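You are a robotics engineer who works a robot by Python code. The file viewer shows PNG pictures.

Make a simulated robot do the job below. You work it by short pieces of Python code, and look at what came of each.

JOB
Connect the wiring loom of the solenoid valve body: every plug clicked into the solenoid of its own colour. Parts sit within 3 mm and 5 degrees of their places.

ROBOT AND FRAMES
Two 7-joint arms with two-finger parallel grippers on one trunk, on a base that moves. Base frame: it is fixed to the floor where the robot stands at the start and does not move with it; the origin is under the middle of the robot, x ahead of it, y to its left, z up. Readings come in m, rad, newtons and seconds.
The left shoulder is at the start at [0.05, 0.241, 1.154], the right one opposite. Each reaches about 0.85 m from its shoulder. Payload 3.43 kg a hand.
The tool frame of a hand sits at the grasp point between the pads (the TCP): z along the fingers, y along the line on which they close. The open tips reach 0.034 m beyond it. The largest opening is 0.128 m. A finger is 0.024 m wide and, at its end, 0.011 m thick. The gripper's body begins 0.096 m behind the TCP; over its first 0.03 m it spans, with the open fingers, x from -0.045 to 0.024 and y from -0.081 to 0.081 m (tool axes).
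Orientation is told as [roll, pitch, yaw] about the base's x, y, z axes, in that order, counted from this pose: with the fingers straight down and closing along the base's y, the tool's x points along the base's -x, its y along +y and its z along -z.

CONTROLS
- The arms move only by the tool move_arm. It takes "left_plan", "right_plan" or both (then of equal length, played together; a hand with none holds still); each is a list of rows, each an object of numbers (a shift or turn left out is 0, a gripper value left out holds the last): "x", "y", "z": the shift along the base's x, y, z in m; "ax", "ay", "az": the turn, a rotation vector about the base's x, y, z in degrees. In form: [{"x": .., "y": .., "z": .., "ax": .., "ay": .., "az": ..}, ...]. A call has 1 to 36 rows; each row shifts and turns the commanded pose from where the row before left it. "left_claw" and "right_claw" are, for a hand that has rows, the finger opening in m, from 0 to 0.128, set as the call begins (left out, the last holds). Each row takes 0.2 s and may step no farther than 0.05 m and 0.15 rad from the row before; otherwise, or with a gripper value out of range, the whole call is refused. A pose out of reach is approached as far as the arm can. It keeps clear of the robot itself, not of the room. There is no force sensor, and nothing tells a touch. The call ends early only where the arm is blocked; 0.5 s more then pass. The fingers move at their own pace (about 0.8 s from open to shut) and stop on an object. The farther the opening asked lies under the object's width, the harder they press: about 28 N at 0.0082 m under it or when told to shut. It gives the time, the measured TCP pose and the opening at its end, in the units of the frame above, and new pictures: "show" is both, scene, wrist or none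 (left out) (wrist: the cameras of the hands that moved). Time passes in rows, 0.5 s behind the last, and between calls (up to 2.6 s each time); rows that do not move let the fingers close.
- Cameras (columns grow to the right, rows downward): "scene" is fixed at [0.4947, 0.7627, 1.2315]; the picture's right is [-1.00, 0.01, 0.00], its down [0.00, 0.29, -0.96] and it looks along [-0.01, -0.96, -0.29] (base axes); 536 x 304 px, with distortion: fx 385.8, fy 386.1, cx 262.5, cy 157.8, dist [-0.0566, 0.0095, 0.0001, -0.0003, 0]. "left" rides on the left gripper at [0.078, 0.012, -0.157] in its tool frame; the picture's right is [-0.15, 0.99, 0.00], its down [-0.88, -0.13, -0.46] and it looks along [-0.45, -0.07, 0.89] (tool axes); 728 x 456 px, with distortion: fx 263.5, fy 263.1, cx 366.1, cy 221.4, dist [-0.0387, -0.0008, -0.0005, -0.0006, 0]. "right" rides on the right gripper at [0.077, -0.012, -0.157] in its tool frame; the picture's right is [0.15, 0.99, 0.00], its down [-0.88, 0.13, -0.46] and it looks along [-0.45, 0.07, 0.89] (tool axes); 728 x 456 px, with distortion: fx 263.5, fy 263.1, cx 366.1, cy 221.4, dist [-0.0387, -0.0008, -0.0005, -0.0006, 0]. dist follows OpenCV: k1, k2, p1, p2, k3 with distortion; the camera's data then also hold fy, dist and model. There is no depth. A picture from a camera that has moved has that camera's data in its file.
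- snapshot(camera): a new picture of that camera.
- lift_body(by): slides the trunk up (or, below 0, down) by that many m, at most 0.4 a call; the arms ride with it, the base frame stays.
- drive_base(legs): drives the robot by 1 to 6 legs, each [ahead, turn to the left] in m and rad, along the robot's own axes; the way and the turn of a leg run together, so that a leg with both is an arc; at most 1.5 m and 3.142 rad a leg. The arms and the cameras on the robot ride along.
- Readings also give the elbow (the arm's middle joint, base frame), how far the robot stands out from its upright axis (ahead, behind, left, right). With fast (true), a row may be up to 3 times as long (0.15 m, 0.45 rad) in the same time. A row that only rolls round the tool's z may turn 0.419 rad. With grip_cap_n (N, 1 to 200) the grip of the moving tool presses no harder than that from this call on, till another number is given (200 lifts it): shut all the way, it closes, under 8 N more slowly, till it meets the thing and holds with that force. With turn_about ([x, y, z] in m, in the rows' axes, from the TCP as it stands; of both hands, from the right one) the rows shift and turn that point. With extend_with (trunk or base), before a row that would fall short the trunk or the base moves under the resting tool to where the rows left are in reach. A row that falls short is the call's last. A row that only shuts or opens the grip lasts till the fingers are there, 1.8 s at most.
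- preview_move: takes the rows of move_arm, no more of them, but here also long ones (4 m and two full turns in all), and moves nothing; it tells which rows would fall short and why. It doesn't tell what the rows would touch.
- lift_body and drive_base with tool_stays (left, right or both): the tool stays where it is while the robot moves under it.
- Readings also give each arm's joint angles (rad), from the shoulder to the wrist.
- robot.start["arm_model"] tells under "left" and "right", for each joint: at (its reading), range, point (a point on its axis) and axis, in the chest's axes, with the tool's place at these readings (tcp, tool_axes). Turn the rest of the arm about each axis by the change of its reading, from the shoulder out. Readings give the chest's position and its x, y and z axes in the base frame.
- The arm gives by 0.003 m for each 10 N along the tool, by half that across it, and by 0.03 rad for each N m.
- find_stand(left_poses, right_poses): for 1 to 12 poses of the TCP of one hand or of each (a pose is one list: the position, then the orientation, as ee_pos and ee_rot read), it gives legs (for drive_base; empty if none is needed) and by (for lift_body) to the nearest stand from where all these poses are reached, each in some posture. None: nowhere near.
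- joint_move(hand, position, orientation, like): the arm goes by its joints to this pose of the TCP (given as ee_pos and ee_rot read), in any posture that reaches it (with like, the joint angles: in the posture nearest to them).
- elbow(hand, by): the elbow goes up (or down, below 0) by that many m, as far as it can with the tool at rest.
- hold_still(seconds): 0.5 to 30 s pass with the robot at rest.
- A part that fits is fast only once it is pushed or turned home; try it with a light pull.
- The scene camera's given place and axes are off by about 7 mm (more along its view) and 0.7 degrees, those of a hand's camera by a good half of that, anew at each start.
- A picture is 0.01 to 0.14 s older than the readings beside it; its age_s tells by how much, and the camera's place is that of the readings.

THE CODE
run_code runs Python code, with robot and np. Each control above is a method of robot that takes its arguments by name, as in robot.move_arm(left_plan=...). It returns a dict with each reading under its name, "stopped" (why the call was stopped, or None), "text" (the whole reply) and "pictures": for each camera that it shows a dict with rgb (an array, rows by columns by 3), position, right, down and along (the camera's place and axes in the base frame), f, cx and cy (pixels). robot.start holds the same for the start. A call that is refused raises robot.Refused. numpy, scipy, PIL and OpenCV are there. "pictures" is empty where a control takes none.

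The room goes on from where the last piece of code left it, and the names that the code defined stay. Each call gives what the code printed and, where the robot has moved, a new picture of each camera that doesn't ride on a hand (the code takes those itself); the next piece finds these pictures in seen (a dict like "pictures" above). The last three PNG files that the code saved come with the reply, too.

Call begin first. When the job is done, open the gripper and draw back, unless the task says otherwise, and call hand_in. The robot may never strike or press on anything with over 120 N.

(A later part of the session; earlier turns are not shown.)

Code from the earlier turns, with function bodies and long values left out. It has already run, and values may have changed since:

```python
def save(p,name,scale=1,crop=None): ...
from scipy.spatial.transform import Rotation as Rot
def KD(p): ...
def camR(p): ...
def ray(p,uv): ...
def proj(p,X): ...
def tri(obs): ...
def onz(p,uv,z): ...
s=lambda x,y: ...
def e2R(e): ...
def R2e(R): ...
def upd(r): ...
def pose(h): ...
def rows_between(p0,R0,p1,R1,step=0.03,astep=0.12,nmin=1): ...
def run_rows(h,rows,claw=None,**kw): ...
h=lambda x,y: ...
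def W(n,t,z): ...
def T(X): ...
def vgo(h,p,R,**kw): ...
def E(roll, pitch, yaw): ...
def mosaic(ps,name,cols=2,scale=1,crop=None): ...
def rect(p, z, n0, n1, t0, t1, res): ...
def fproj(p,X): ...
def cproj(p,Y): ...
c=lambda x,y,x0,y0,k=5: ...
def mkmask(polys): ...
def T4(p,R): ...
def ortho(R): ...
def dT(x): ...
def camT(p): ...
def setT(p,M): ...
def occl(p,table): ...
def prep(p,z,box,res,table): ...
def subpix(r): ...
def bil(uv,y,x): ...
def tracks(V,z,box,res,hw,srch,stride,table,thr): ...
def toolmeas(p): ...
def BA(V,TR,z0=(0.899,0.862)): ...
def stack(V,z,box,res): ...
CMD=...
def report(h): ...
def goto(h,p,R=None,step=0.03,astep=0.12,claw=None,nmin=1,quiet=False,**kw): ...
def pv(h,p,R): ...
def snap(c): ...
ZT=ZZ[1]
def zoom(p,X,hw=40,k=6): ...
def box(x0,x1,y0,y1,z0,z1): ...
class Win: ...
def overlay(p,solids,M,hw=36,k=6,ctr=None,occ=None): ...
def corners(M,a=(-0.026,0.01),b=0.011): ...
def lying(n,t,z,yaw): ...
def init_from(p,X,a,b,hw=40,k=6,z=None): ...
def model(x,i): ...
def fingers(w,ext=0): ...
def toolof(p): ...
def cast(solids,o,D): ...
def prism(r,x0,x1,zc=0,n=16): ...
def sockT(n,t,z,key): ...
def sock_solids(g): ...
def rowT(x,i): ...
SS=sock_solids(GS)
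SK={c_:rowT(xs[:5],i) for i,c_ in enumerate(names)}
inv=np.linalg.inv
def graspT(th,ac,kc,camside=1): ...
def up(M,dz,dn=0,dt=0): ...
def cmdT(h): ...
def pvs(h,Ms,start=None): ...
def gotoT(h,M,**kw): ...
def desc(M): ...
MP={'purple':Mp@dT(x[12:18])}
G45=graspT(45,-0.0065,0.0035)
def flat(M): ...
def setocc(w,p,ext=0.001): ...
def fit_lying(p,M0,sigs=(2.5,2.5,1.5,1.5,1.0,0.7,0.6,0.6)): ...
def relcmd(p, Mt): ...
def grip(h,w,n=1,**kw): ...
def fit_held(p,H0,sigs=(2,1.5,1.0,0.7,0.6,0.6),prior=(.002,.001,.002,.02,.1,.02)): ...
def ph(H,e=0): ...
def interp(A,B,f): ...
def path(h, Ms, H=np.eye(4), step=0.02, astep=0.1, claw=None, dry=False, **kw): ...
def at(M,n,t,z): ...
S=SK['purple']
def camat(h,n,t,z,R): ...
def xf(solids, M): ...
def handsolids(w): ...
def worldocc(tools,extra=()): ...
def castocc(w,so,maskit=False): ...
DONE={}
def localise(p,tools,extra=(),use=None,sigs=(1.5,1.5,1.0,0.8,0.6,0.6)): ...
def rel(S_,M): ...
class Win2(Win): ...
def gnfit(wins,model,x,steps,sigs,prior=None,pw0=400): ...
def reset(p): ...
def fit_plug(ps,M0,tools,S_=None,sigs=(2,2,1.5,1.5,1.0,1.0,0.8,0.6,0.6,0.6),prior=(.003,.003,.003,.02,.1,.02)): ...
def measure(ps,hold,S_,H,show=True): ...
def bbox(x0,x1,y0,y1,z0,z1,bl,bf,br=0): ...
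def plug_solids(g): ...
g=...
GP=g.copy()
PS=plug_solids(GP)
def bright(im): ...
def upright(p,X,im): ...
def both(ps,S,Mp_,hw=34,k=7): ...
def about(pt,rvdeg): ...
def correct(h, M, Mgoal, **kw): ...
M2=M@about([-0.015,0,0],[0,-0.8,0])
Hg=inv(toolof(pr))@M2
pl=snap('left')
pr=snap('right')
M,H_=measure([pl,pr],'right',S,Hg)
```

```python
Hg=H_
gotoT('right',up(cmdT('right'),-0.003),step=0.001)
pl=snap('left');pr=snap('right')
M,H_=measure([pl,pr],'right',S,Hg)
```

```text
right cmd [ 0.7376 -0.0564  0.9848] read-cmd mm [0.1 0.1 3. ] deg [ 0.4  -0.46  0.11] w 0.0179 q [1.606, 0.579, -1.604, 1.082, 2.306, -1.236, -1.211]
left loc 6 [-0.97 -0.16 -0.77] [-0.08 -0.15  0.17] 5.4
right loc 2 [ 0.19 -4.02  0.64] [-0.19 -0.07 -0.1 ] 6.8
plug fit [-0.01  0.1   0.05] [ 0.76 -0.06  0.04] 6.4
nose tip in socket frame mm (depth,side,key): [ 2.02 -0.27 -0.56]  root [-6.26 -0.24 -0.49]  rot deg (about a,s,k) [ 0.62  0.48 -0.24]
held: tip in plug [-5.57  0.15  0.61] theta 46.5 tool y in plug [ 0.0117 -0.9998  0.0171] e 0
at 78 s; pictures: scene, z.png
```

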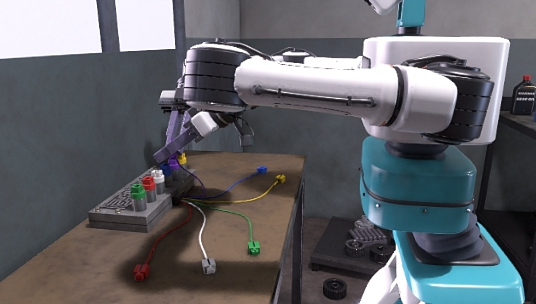

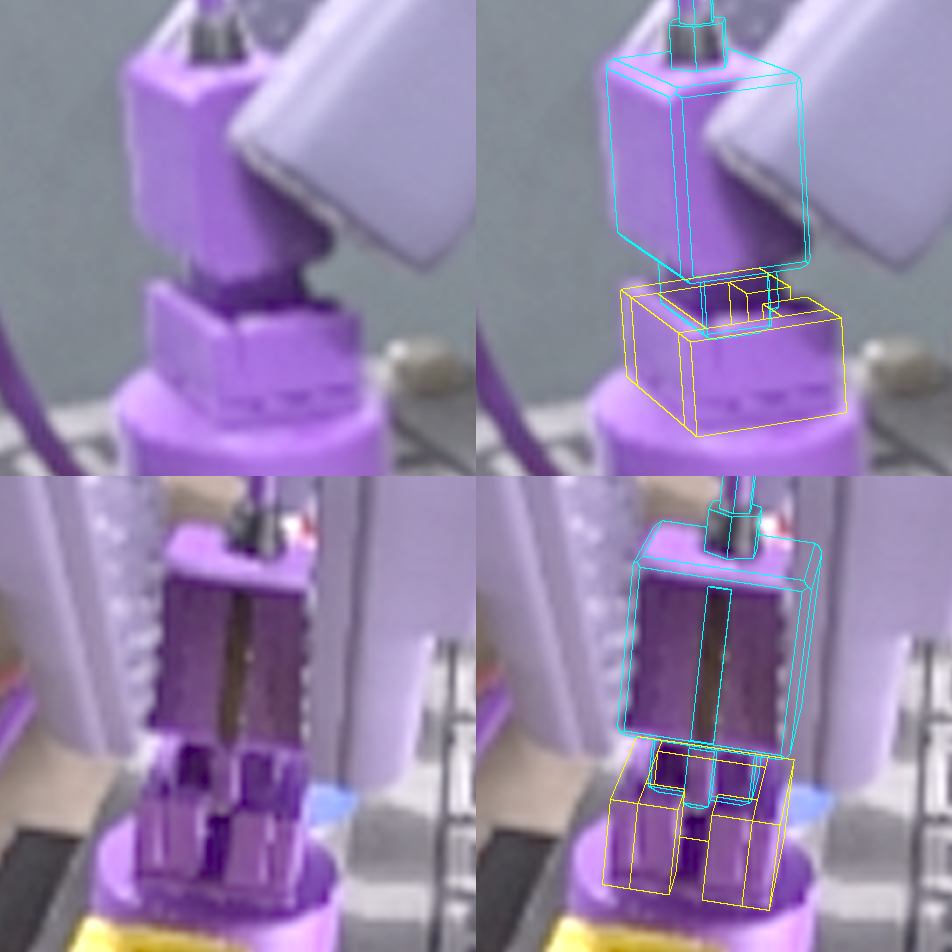

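```python
def nudge(h,S_,d=0,s_=0,k_=0,**kw):
    M_=cmdT(h);M_[:3,3]+=S_[:3,:3]@np.array([d,s_,k_])*1e-3;return gotoT(h,M_,**{'step':0.001,**kw})
Hg=H_
nudge('right',S,0,0.3,0.5)
nudge('right',S,2)
pl=snap('left');pr=snap('right')
M,H_=measure([pl,pr],'right',S,Hg)
```

```text
right cmd [ 0.7379 -0.0569  0.9848] read-cmd mm [-0.2  0.5  3. ] deg [ 0.57 -0.42  0.14] w 0.0179 q [1.604, 0.579, -1.604, 1.08, 2.307, -1.234, -1.211]
right cmd [ 0.7379 -0.0569  0.9828] read-cmd mm [-0.8  1.   3.7] deg [ 0.57 -0.42  0.2 ] w 0.0179 q [1.602, 0.581, -1.602, 1.08, 2.306, -1.234, -1.213]
left loc 6 [-0.54  0.69  0.12] [-0.11 -0.15  0.18] 5.5
right loc 2 [-0.46 -3.63 -0.16] [-0.24 -0.14 -0.07] 6.7
plug fit [ 0.19 -0.01 -0.49] [0.2  0.11 0.16] 6.5
nose tip in socket frame mm (depth,side,key): [ 2.6  -0.24 -0.71]  root [-5.68 -0.22 -0.59]  rot deg (about a,s,k) [ 0.75  0.8  -0.15]
held: tip in plug [-5.77  0.18  1.09] theta 46.6 tool y in plug [ 0.0088 -0.9998  0.0205] e 0
at 79 s; pictures: scene, z.png
```

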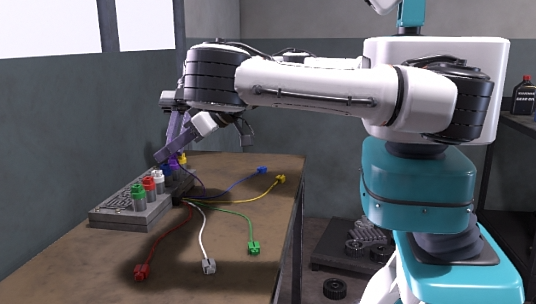

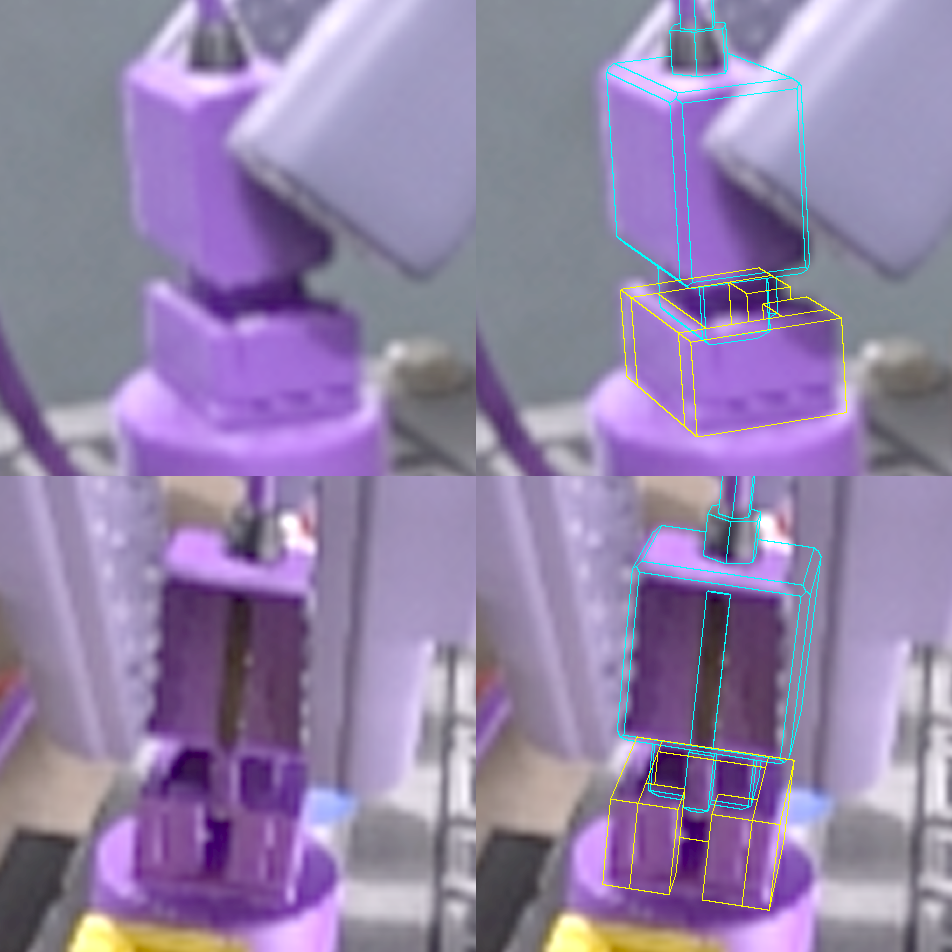

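```python
Hg=H_
nudge('right',S,2.5,0,0.3)
pl=snap('left');pr=snap('right')
M,H_=measure([pl,pr],'right',S,Hg)
```

```text
right cmd [ 0.7379 -0.0572  0.9803] read-cmd mm [-0.5  0.7  6. ] deg [ 0.98 -0.49  0.18] w 0.0179 q [1.595, 0.583, -1.599, 1.08, 2.309, -1.232, -1.22]
left loc 6 [-0.57  0.74  0.17] [-0.12 -0.13  0.18] 5.5
right loc 2 [-0.48 -3.41  1.17] [-0.14 -0.15 -0.01] 6.7
plug fit [-0.04 -0.05  0.18] [ 0.05 -0.11 -0.03] 6.6
nose tip in socket frame mm (depth,side,key): [ 3.66 -0.28 -0.92]  root [-4.62 -0.27 -0.78]  rot deg (about a,s,k) [ 0.85  0.96 -0.13]
held: tip in plug [-5.73  0.23  0.93] theta 46.5 tool y in plug [ 0.0093 -0.9997  0.0213] e 0
at 80 s; pictures: scene, z.png
```

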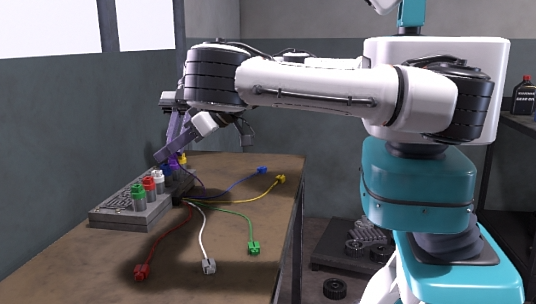

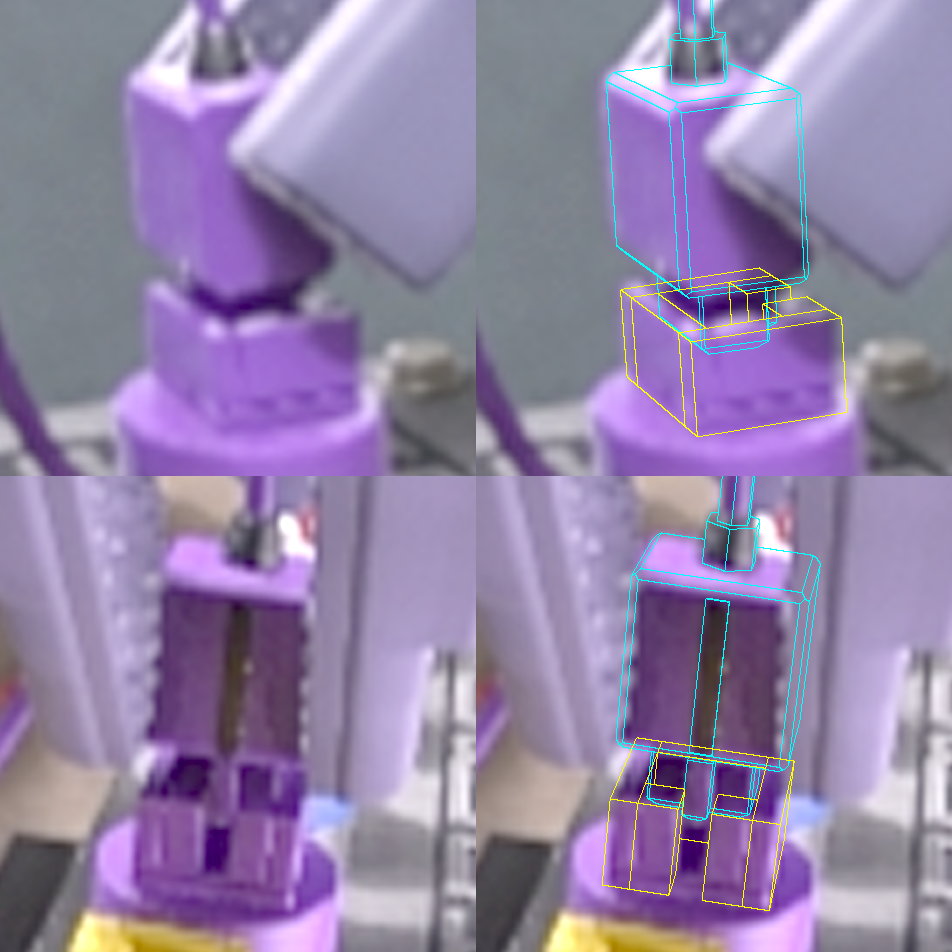

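```python
Hg=H_
nudge('right',S,0,0.2,1.0)
nudge('right',S,2.5,0,0.3)
pl=snap('left');pr=snap('right')
M,H_=measure([pl,pr],'right',S,Hg)
```

```text
right cmd [ 0.7381 -0.0582  0.9803] read-cmd mm [-0.7  1.7  6. ] deg [ 0.98 -0.49  0.18] w 0.0179 q [1.595, 0.583, -1.597, 1.08, 2.309, -1.232, -1.22]
right cmd [ 0.7381 -0.0585  0.9778] read-cmd mm [-0.7  1.9  8. ] deg [ 1.09 -0.53  0.19] w 0.0179 q [1.592, 0.583, -1.595, 1.077, 2.311, -1.232, -1.223]
left loc 6 [-0.51  0.71  0.14] [-0.13 -0.23  0.2 ] 5.5
right loc 2 [ 0.76 -3.22 -0.43] [-0.09 -0.22 -0.23] 6.7
plug fit [ 0.15 -0.03 -0.33] [-0.54 -0.25  0.02] 6.8
nose tip in socket frame mm (depth,side,key): [ 3.96 -0.36 -0.71]  root [-4.32 -0.34 -0.6 ]  rot deg (about a,s,k) [ 0.06  0.75 -0.14]
held: tip in plug [-5.88  0.25  1.28] theta 46.2 tool y in plug [ 0.0091 -0.9999  0.0118] e 0
at 82 s; pictures: scene, z.png
```

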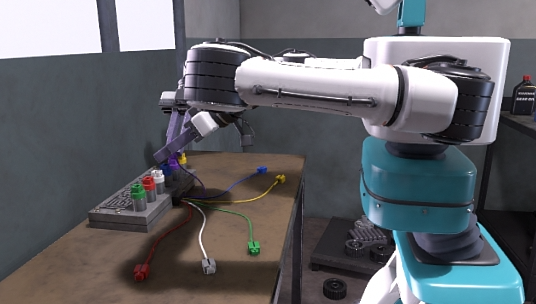

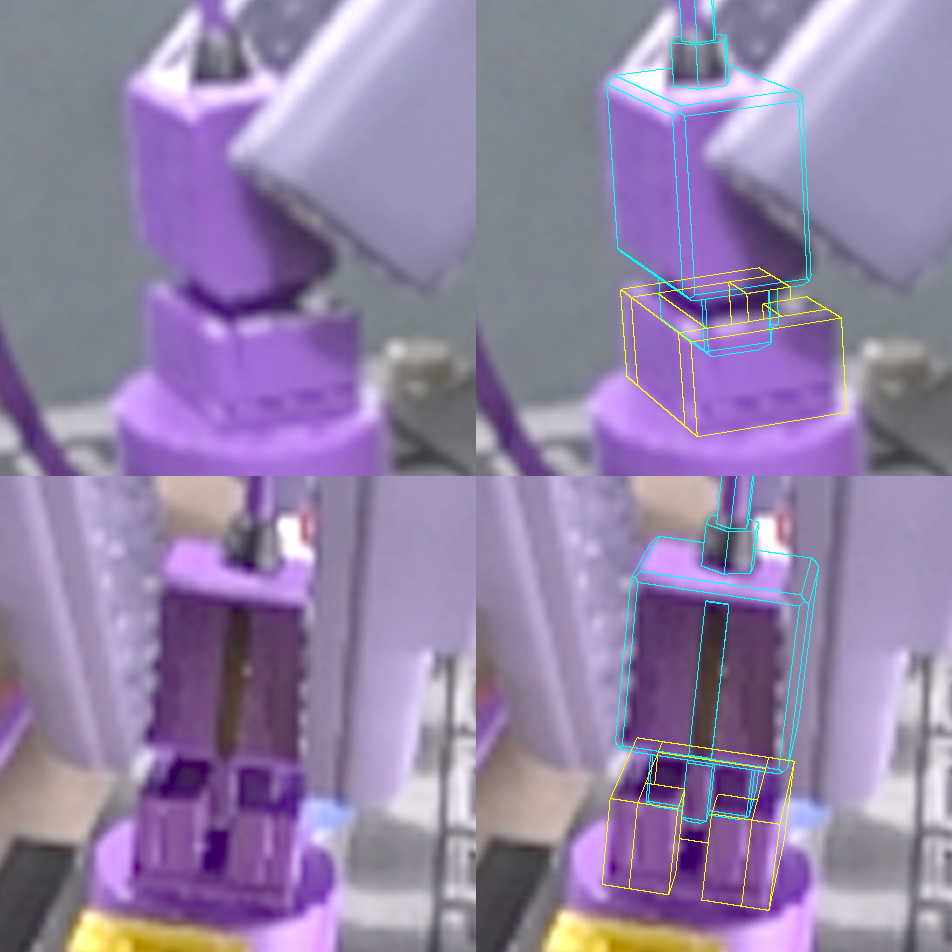

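```python
Hg=H_
nudge('right',S,3,0.2,0.3)
pl=snap('left');pr=snap('right')
M,H_=measure([pl,pr],'right',S,Hg)
```

```text
right cmd [ 0.7383 -0.0588  0.9748] read-cmd mm [-0.4  2.1  7.4] deg [ 1.09 -0.57  0.15] w 0.0179 q [1.583, 0.583, -1.593, 1.079, 2.307, -1.229, -1.229]
left loc 6 [-0.48  0.66  0.12] [-0.07 -0.14  0.21] 5.5
right loc 2 [-0.05 -3.08  0.48] [-0.2  -0.02 -0.12] 6.3
plug fit [ 0.38 -0.11 -0.69] [-0.02  0.29 -0.21] 6.2
nose tip in socket frame mm (depth,side,key): [ 7.92 -0.42 -1.29]  root [-0.36 -0.39 -1.1 ]  rot deg (about a,s,k) [ 0.17  1.3  -0.17]
held: tip in plug [-6.27  0.33  1.94] theta 46.5 tool y in plug [ 0.0127 -0.9999  0.0116] e 0
at 83 s; pictures: scene, z.png
```

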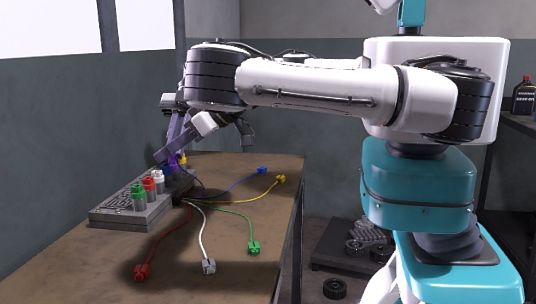

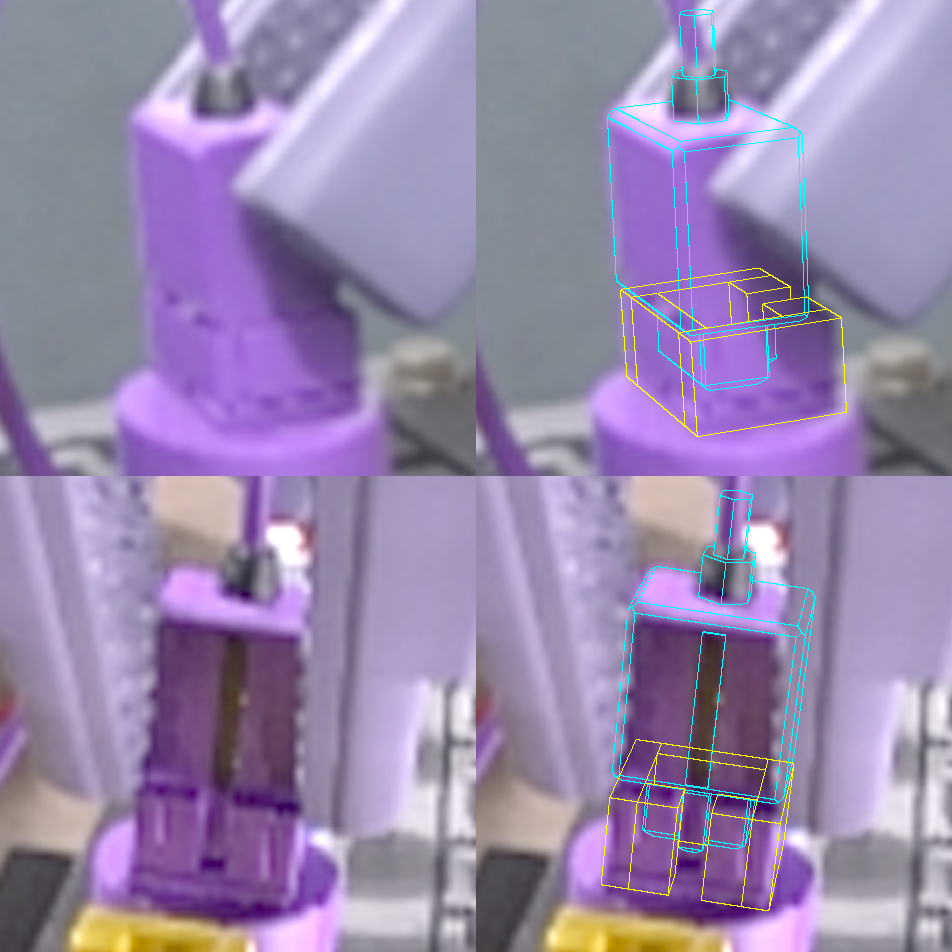

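```python
Hg=H_
nudge('right',S,2,0,0.3)
pl=snap('left');pr=snap('right')
M,H_=measure([pl,pr],'right',S,Hg,show=False)
nudge('right',S,-10,-0.3,-2,step=0.002)
pl=snap('left');pr=snap('right')
M,H_=measure([pl,pr],'right',S,Hg)
```

```text
right cmd [ 0.7383 -0.0591  0.9728] read-cmd mm [-0.5  2.2  9.2] deg [ 1.38 -0.44  0.39] w 0.0179 q [1.58, 0.585, -1.59, 1.075, 2.309, -1.229, -1.234]
left loc 6 [-0.12  0.76  0.79] [-0.05 -0.13  0.22] 5.4
right loc 2 [-0.3  -3.45  0.17] [-0.15 -0.08 -0.1 ] 6.5
plug fit [-0.04  0.01 -0.22] [0.03 0.61 0.18] 6.2
nose tip in socket frame mm (depth,side,key): [ 7.93 -0.42 -1.49]  root [-0.35 -0.41 -1.19]  rot deg (about a,s,k) [ 0.05  2.1  -0.07]
held: tip in plug [-6.25  0.34  2.09] theta 47.1 tool y in plug [ 0.0094 -0.9999  0.0122] e 0
right cmd [ 0.738  -0.0571  0.9828] read-cmd mm [ 0.   0.7 -0.4] deg [ 0.51 -0.17  0.21] w 0.0179 q [1.59, 0.579, -1.607, 1.08, 2.306, -1.225, -1.222]
left loc 6 [-0.72  0.61  0.13] [-0.   -0.03  0.16] 5.6
right loc 2 [-0.12 -3.29  0.24] [-0.09 -0.11 -0.12] 6.4
plug fit [ 0.07 -0.09 -0.33] [-0.06  0.38 -0.23] 6.4
nose tip in socket frame mm (depth,side,key): [ 8.13 -0.54 -1.4 ]  root [-0.16 -0.42 -1.27]  rot deg (about a,s,k) [ 0.12  0.9  -0.82]
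held: tip in plug [-6.36  0.39  2.23] theta 46.9 tool y in plug [ 0.0168 -0.9998  0.0105] e 0
at 85 s; pictures: scene, z.png
```

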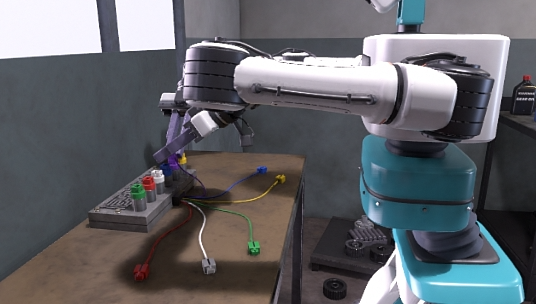

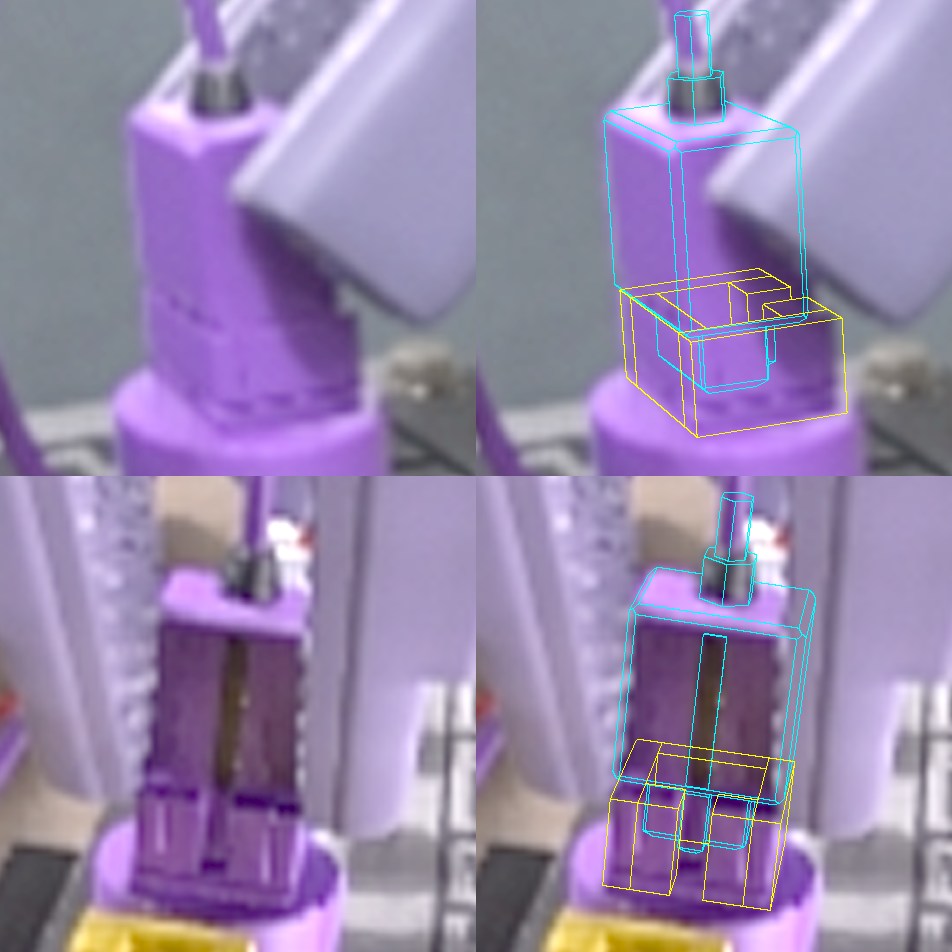

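```python
nudge('right',S,-3.5,0,0)
pl=snap('left');pr=snap('right')
M,H_=measure([pl,pr],'right',S,Hg)
```

```text
right cmd [ 0.738  -0.0571  0.9863] read-cmd mm [-0.6  0.5 -3.8] deg [0.11 0.03 0.29] w 0.0179 q [1.593, 0.574, -1.609, 1.073, 2.302, -1.232, -1.218]
left loc 6 [-1.02  0.32 -0.4 ] [-0.02 -0.06  0.22] 5.6
right loc 2 [ 0.36 -4.3   0.06] [-0.2  -0.06 -0.14] 6.5
plug fit [-0.03  0.03  0.14] [ 0.06  0.18 -0.07] 6.6
nose tip in socket frame mm (depth,side,key): [ 8.11 -0.44 -1.21]  root [-0.17 -0.32 -1.15]  rot deg (about a,s,k) [ 0.12  0.39 -0.8 ]
held: tip in plug [-6.25  0.29  1.78] theta 46.7 tool y in plug [ 0.0138 -0.9998  0.0127] e 0
at 86 s; pictures: scene, z.png
```

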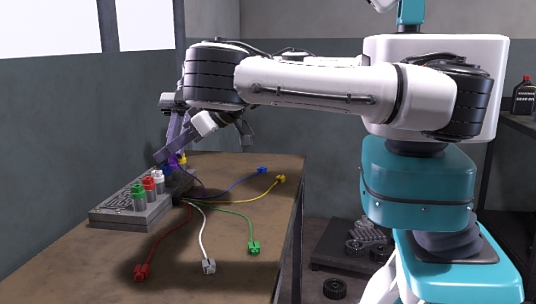

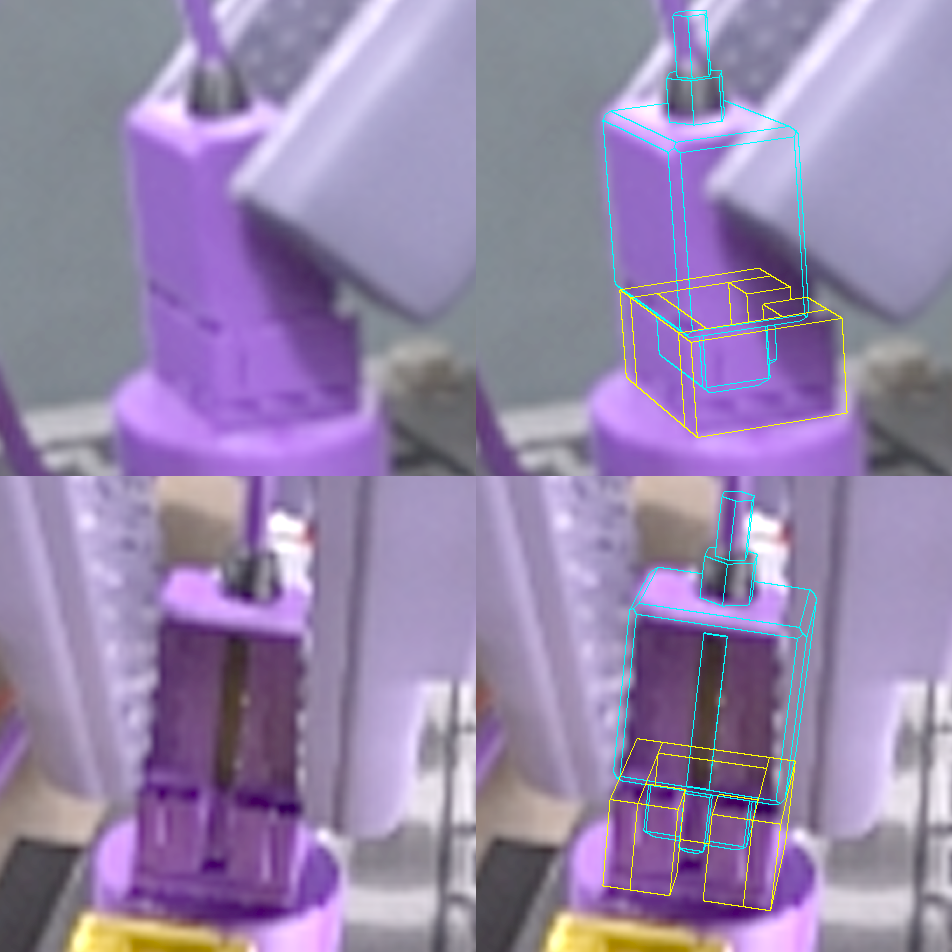

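```python
nudge('right',S,3.5,0,0,step=0.002)
grip('right',0.034,4)
def back(h,d,dz=0,**kw):
    M_=cmdT(h);M_[:3,3]+=-d*M_[:3,2]+[0,0,dz];return path(h,[M_],**kw)
back('right',0.02,step=0.007);back('right',0.06,step=0.02)
DONE['purple']=SK['purple'].copy()
pl=snap('left');pr=snap('right');save(pl,'l.png',2);both([pl,pr],S,S)
```

```text
right cmd [ 0.738  -0.0571  0.9828] read-cmd mm [-0.7  0.3 -0.4] deg [ 0.34 -0.21  0.29] w 0.0179 q [1.588, 0.576, -1.606, 1.075, 2.302, -1.23, -1.222]
right width 0.034
right cmd [ 0.7381 -0.0709  0.9973] read-cmd mm [-0.4 -0.8 -1.3] deg [-0.17 -0.27  0.25] w 0.034 q [1.611, 0.597, -1.593, 1.066, 2.297, -1.276, -1.223]
right cmd [ 0.7386 -0.1121  1.0409] read-cmd mm [-0.9 -1.1 -0.1] deg [-0.17 -0.35  0.17] w 0.034 q [1.695, 0.644, -1.592, 1.014, 2.335, -1.4, -1.244]
at 90 s; pictures: scene, l.png, z.png
```

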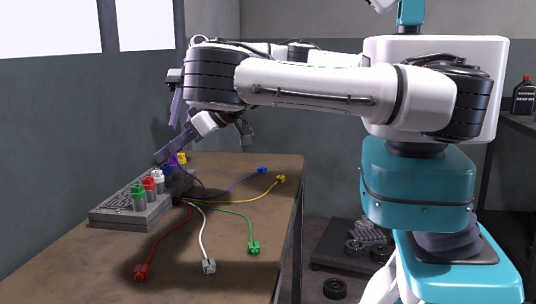

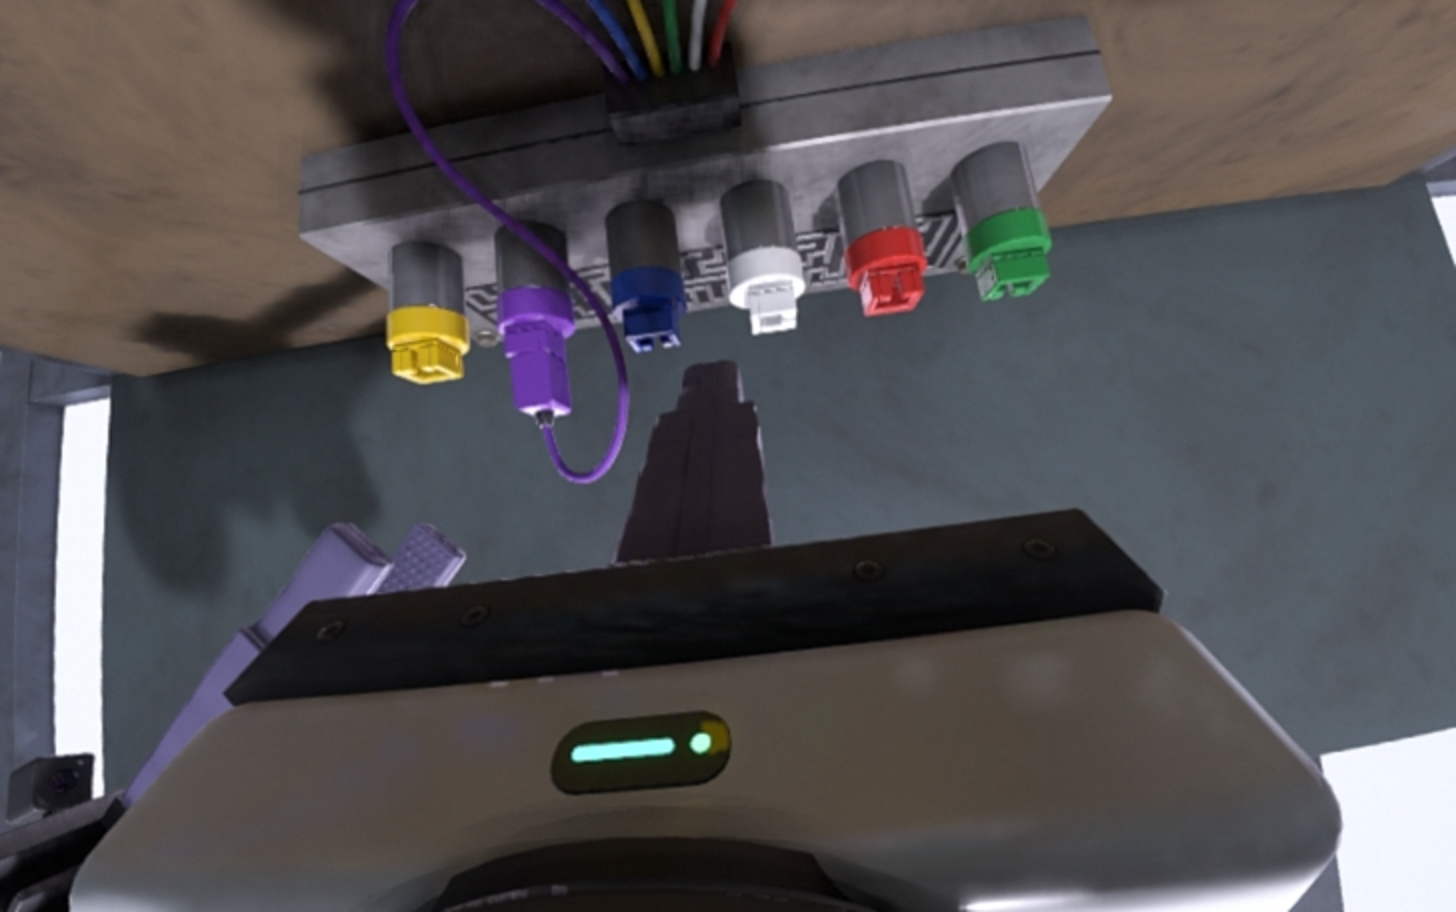

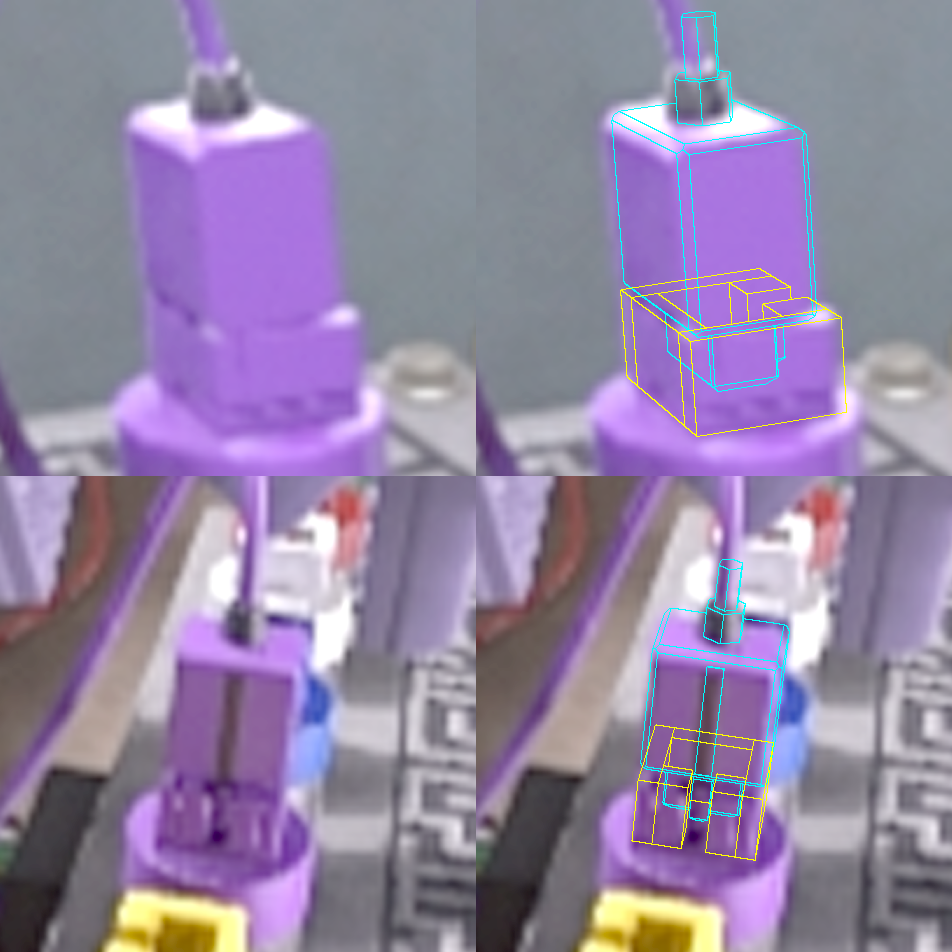

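```python
M,_=measure([pl,pr],'right',S,inv(toolof(pr))@S,show=False)
path('right',[T4(W(0.66,-0.25,1.10),E(0,-20,45))],step=0.03)
back('left',0.06,0.03,step=0.02)
path('left',[T4(W(0.62,0.24,1.04),E(0,-10,0)),T4(W(0.62,0.28,0.96),E(0,0,0))],claw=0.128,step=0.03)
pl=snap('left');save(pl,'l.png',2);PL1=pl
```

```text
left loc 6 [-0.9   0.37 -0.35] [-0.11 -0.28  0.21] 5.4
right loc 2 [-0.11 -3.71  0.36] [-0.06  0.02  0.01] 6.9
plug fit [-1.   -0.3   3.28] [-0.2  -1.55 -0.07] 6.4
nose tip in socket frame mm (depth,side,key): [ 7.62 -0.16 -0.21]  root [-0.66 -0.15 -0.42]  rot deg (about a,s,k) [-0.19 -1.5  -0.06]
held: tip in plug [-62.09  -0.49  59.11] theta 45.2 tool y in plug [ 0.0075 -1.      0.0036] e 0
right cmd [ 0.66 -0.25  1.1 ] read-cmd mm [ 0.6 -0.4  0.7] deg [-0.11 -0.27  0.11] w 0.034 q [2.131, 1.025, -1.798, 1.593, 1.936, -1.473, -0.211]
left cmd [0.6673 0.0419 1.0527] read-cmd mm [ 0.3 -1.5  1.3] deg [-0.    0.57  0.34] w 0.0 q [1.801, 0.225, -1.651, 1.948, 0.831, -1.62, 1.738]
left cmd [0.62 0.28 0.96] read-cmd mm [ 2.9 -2.4  0.6] deg [ 0.29  0.4  -0.12] w 0.128 q [1.642, 0.806, -1.508, 1.702, 1.637, -1.686, 0.897]
at 97 s; pictures: scene, l.png
```

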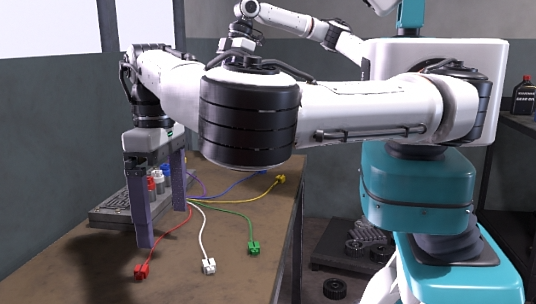

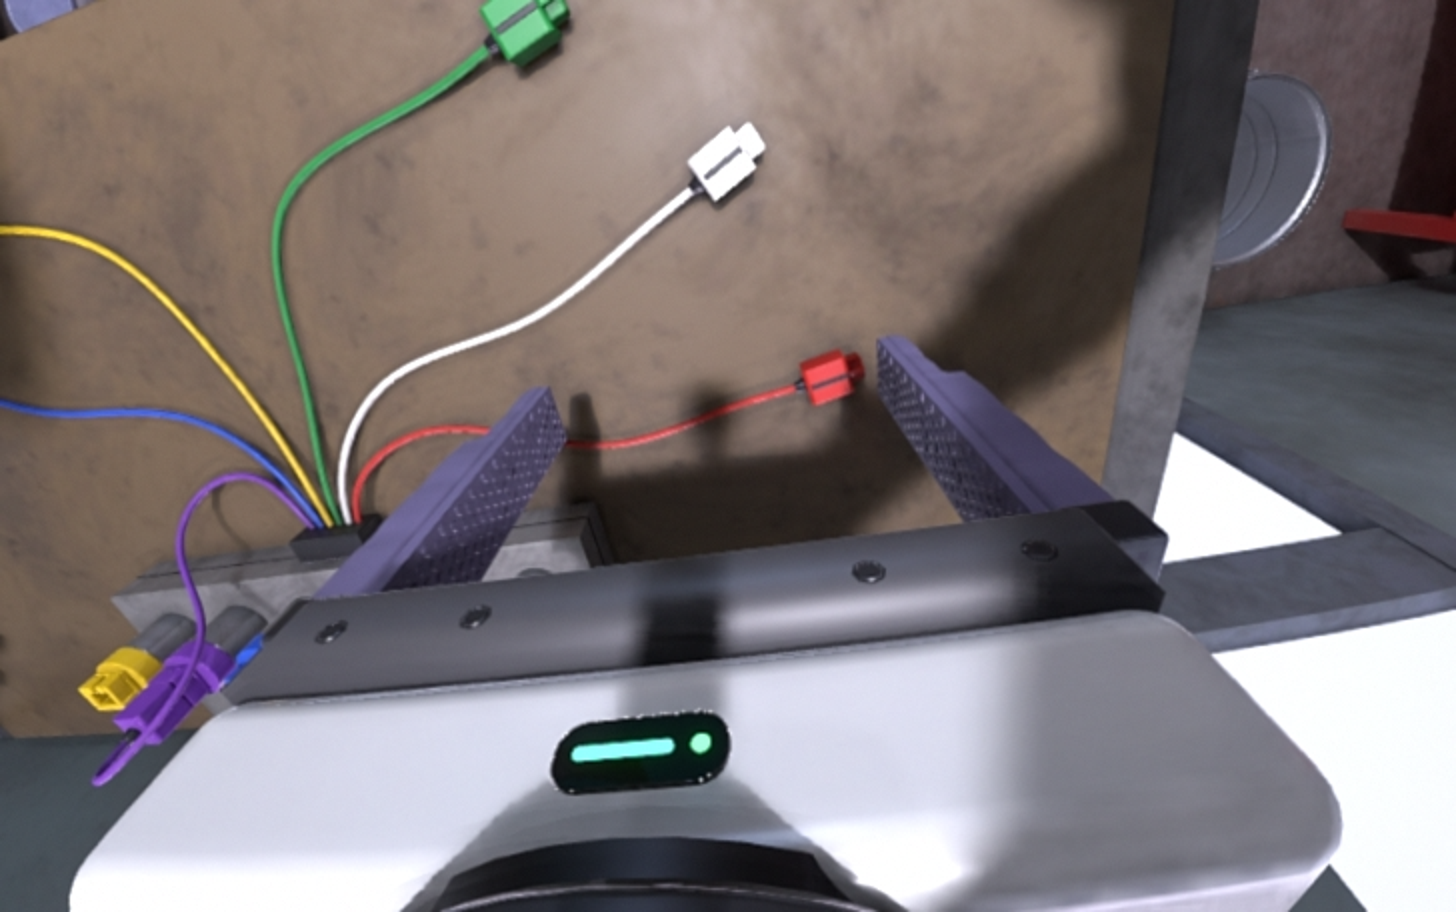

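```python
CMD['left']=(CMD['left'][0]+W(0.0012,-0.0022,0.001),Rot.from_rotvec(np.radians(W(0.1,0.45,0.15))).as_matrix()@CMD['left'][1])
def from_stripe(p,a,b):
    A,B=T(onz(p,a,ZT+0.0145)),T(onz(p,b,ZT+0.0145));d=A-B
    return lying(A[0],A[1],ZT+0.0073,np.arctan2(d[1],d[0]))@dT([0.001,0,0,0,0,0])
def fit_lying(p,M0,sigs=(2.5,2,1.5,1.5,1.0,0.8,0.6,0.6)):
    w=Win2(p,corners(M0,(-0.03,0.01)),pad=12,ss=2)
    if 'w' in p: castocc(w,worldocc([(toolof(p),p['w'])]))
    f=lambda x:M0@dT([x[0],x[1],x[2],0,0,x[3]])
    x,e=gnfit([w],lambda x,i:(PS,f(x)),np.zeros(4),[.0004,.0004,.0006,.03],sigs,prior=[.01,.01,.001,.3])
    print('lying fit',np.round(x[:3]*1000,2),np.degrees(x[3]).round(2),round(e,1),desc(f(x)));return f(x)
def flat(M):
    a=T(M[:3,0]);p=T(M[:3,3]);return lying(p[0],p[1],ZT+0.0073,np.arctan2(a[1],a[0]))
hh=lambda x,y:(x/2-.25,y/2-.25)
for c_,a,b in [('white',(742,149),(705,180)),('red',(847,375),(812,385)),('green',(537,2),(498,28))]:
    MP[c_]=fit_lying(pl,from_stripe(pl,hh(*a),hh(*b)))
mosaic([overlay(pl,PS,MP[c_]) for c_ in('white','red','green')],'z.png',3)
S=SK['white'];Mw=flat(MP['white'])
seq=[up(Mw@G45,0.12),up(Mw@G45,0.03),Mw@G45,up(Mw@G45,0.08,0,-0.03),up(S,0.04,-0.08,0.08)@G45,up(S,0.03)@G45,S@G45]
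print(pvs('left',seq))
```

```text
lying fit [-0.39  0.79  0.31] -0.27 3.4 pos [0.5374 0.3023 0.8714] a [-0.471  0.882  0.   ] k [0. 0. 1.]
lying fit [-0.01  0.19  0.4 ] 3.69 4.3 pos [0.6433 0.3404 0.8715] a [-0.211  0.978  0.   ] k [0. 0. 1.]
lying fit [-0.14 -1.18  2.41] 1.51 4.7 pos [0.4779 0.2344 0.8735] a [-0.326  0.945  0.   ] k [0. 0. 1.]
(9, 'every row is in reach')
at 97 s; pictures: scene, z.png
```

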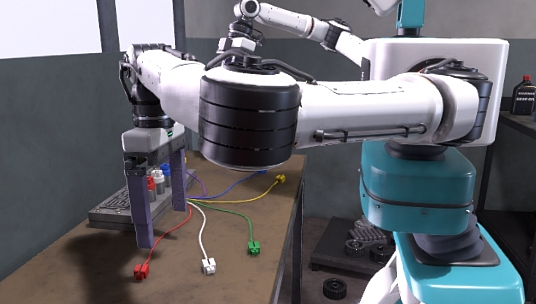

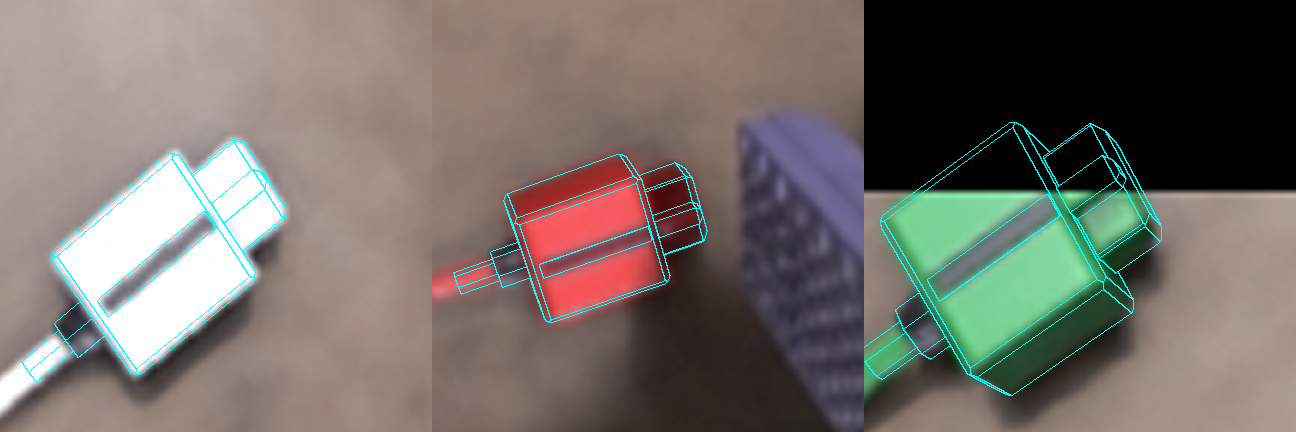

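```python
def show_grasp(p,M,name='z.png'):
    save(dict(rgb=overlay(p,PS,M,hw=50,occ=[(fingers(p['w']),toolof(p),(255,255,0))])),name)
def tipin(p,M): return (inv(M)@toolof(p)@[0,0,.034,1])[:3]
G45=graspT(45,-0.0065,0.003)
path('left',[up(cmdT('left'),0.07,-0.03),up(Mw@G45,0.12),up(Mw@G45,0.02)],claw=0.045,step=0.025)
p=snap('left');M=fit_lying(p,Mw);print(tipin(p,M)*1000);show_grasp(p,M);save(p,'l.png',2)
```

```text
left cmd [0.5518 0.2754 0.9181] read-cmd mm [-2.8  0.9  0.7] deg [-0.02 -0.38 -0.28] w 0.0447 q [1.906, 0.241, -2.26, 1.553, 1.96, -1.787, -0.002]
lying fit [ 0.14 -0.38 -0.1 ] 0.13 3.2 pos [0.5377 0.3026 0.871 ] a [-0.473  0.881  0.   ] k [0. 0. 1.]
[-4.9201  2.778  24.0741]
at 102 s; pictures: scene, z.png, l.png
```

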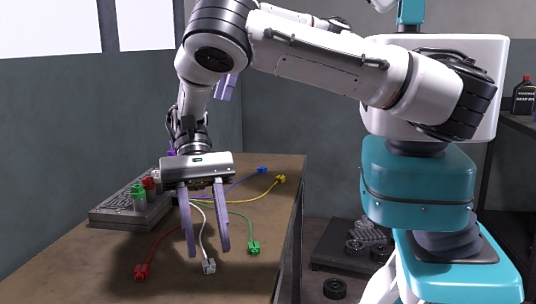

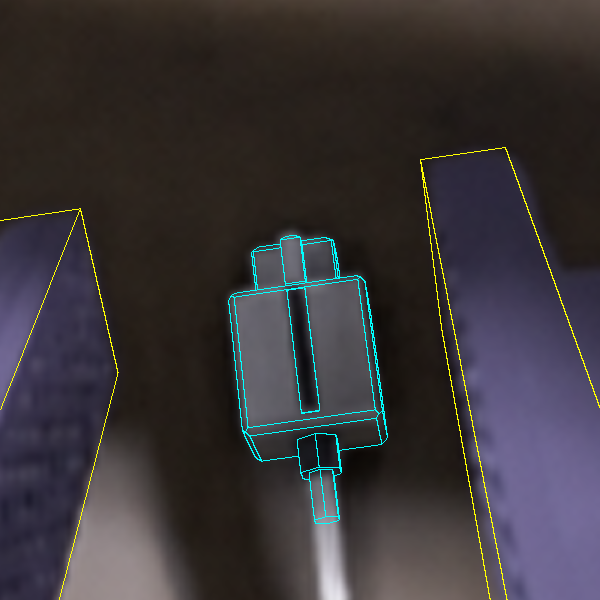

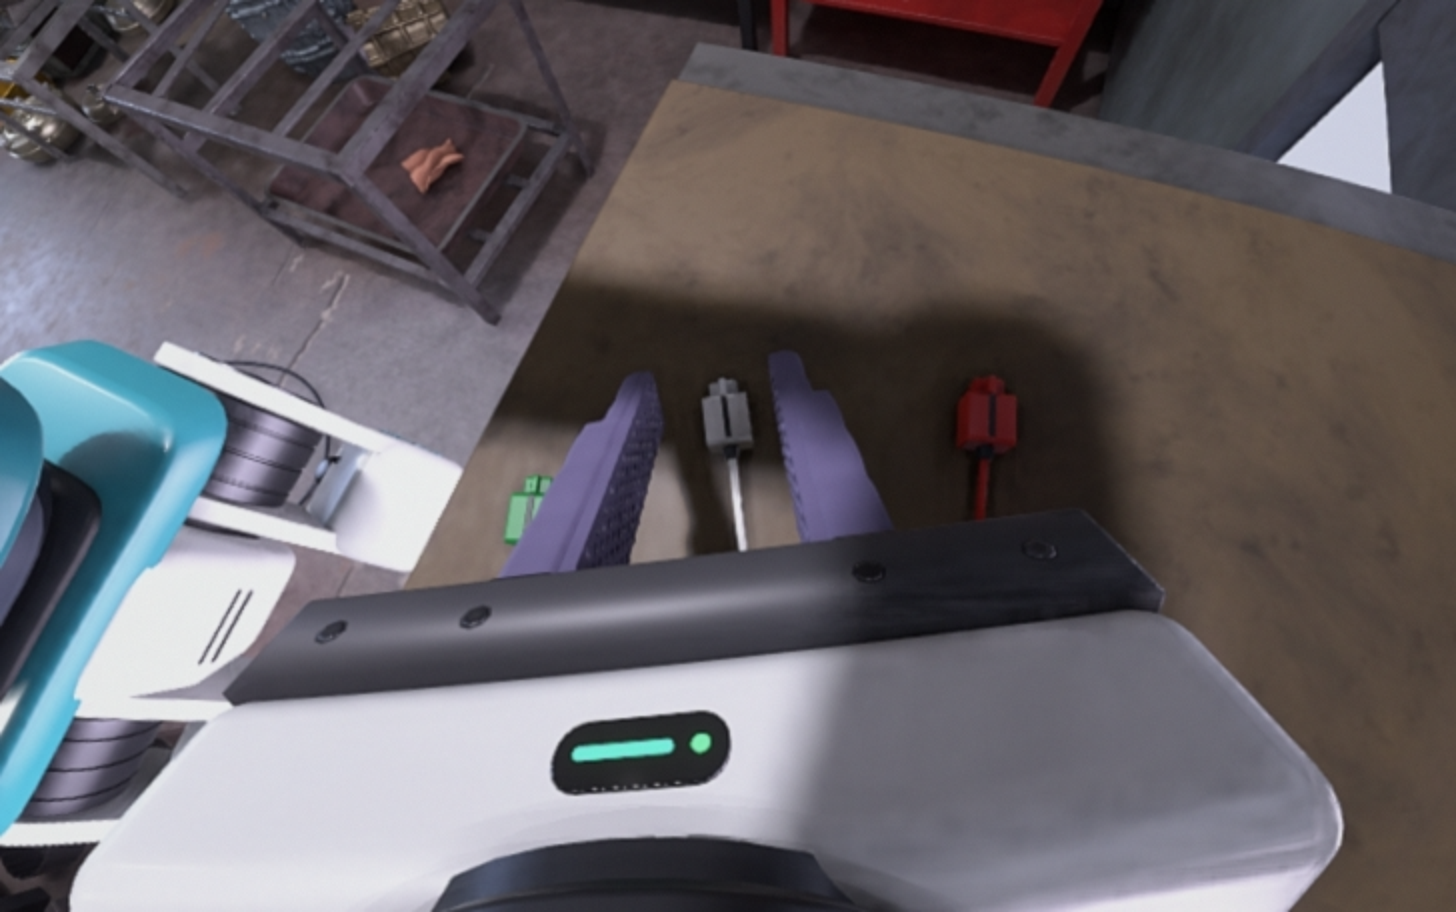

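```python
def final_grasp(h,p,M,G,pre=0.026):
    want=(G@[0,0,.034,1])[:3]
    gotoT(h,relcmd(p,M@G),step=0.007)
    p=snap(h);M=fit_lying(p,M,sigs=(1.5,1,.8,.6,.6));d=want-tipin(p,M);print('remaining mm',d*1000)
    d=np.clip(d,-0.003,0.003);d[2]=max(d[2],-0.002)
    if np.abs(d).max()>0.0007:
        M_=cmdT(h);M_[:3,3]+=M[:3,:3]@d;gotoT(h,M_,step=0.002)
    grip(h,pre,2);grip(h,0.0,5)
    return snap(h)
def fit_held(p,H0,sigs=(2,1.5,1.0,0.8,0.6,0.6),prior=(.002,.001,.002,.01,.04,.01)):
    Mt=toolof(p);w=Win2(p,corners(Mt@H0,(-0.03,0.01)),pad=8,ss=2);castocc(w,worldocc([(Mt,p['w'])]))
    x,e=gnfit([w],lambda x,i:(PS,Mt@H0@dT(x)),np.zeros(6),[.0004,.0004,.0005,.03,.03,.03],sigs,prior=prior)
    H=H0@dT(x);ph(H,e);return H
p=final_grasp('left',p,M,G45)
gotoT('left',up(cmdT('left'),0.04,0.01,-0.02),step=0.015)
p=snap('left');Hg=fit_held(p,inv(G45));show_grasp(p,toolof(p)@Hg)
```

```text
left cmd [0.5553 0.2754 0.8969] read-cmd mm [-0.9 -0.9  0.7] deg [-0.08 -0.5  -0.5 ] w 0.0447 q [1.852, 0.222, -2.269, 1.508, 1.932, -1.766, -0.009]
lying fit [ 0.27  0.24 -1.19] 0.13 3.4 pos [0.5374 0.3028 0.8698] a [-0.475  0.88   0.   ] k [0. 0. 1.]
remaining mm [ 2.9076  1.7063 -1.2707]
left cmd [0.5524 0.2771 0.8957] read-cmd mm [-1.  -1.5  0.3] deg [-0.15 -0.5  -0.4 ] w 0.0447 q [1.854, 0.229, -2.271, 1.525, 1.929, -1.759, 0.002]
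left width 0.0258
left width 0.0182
left cmd [0.5624 0.2571 0.9357] read-cmd mm [-0.3 -0.7  1.1] deg [-0.12 -0.06 -0.44] w 0.0182 q [1.899, 0.194, -2.211, 1.463, 1.977, -1.852, -0.033]
held: tip in plug [-5.61  0.8   0.73] theta 45.0 tool y in plug [-0.0108 -0.9999 -0.0063] e 4.3
at 108 s; pictures: scene, z.png
```

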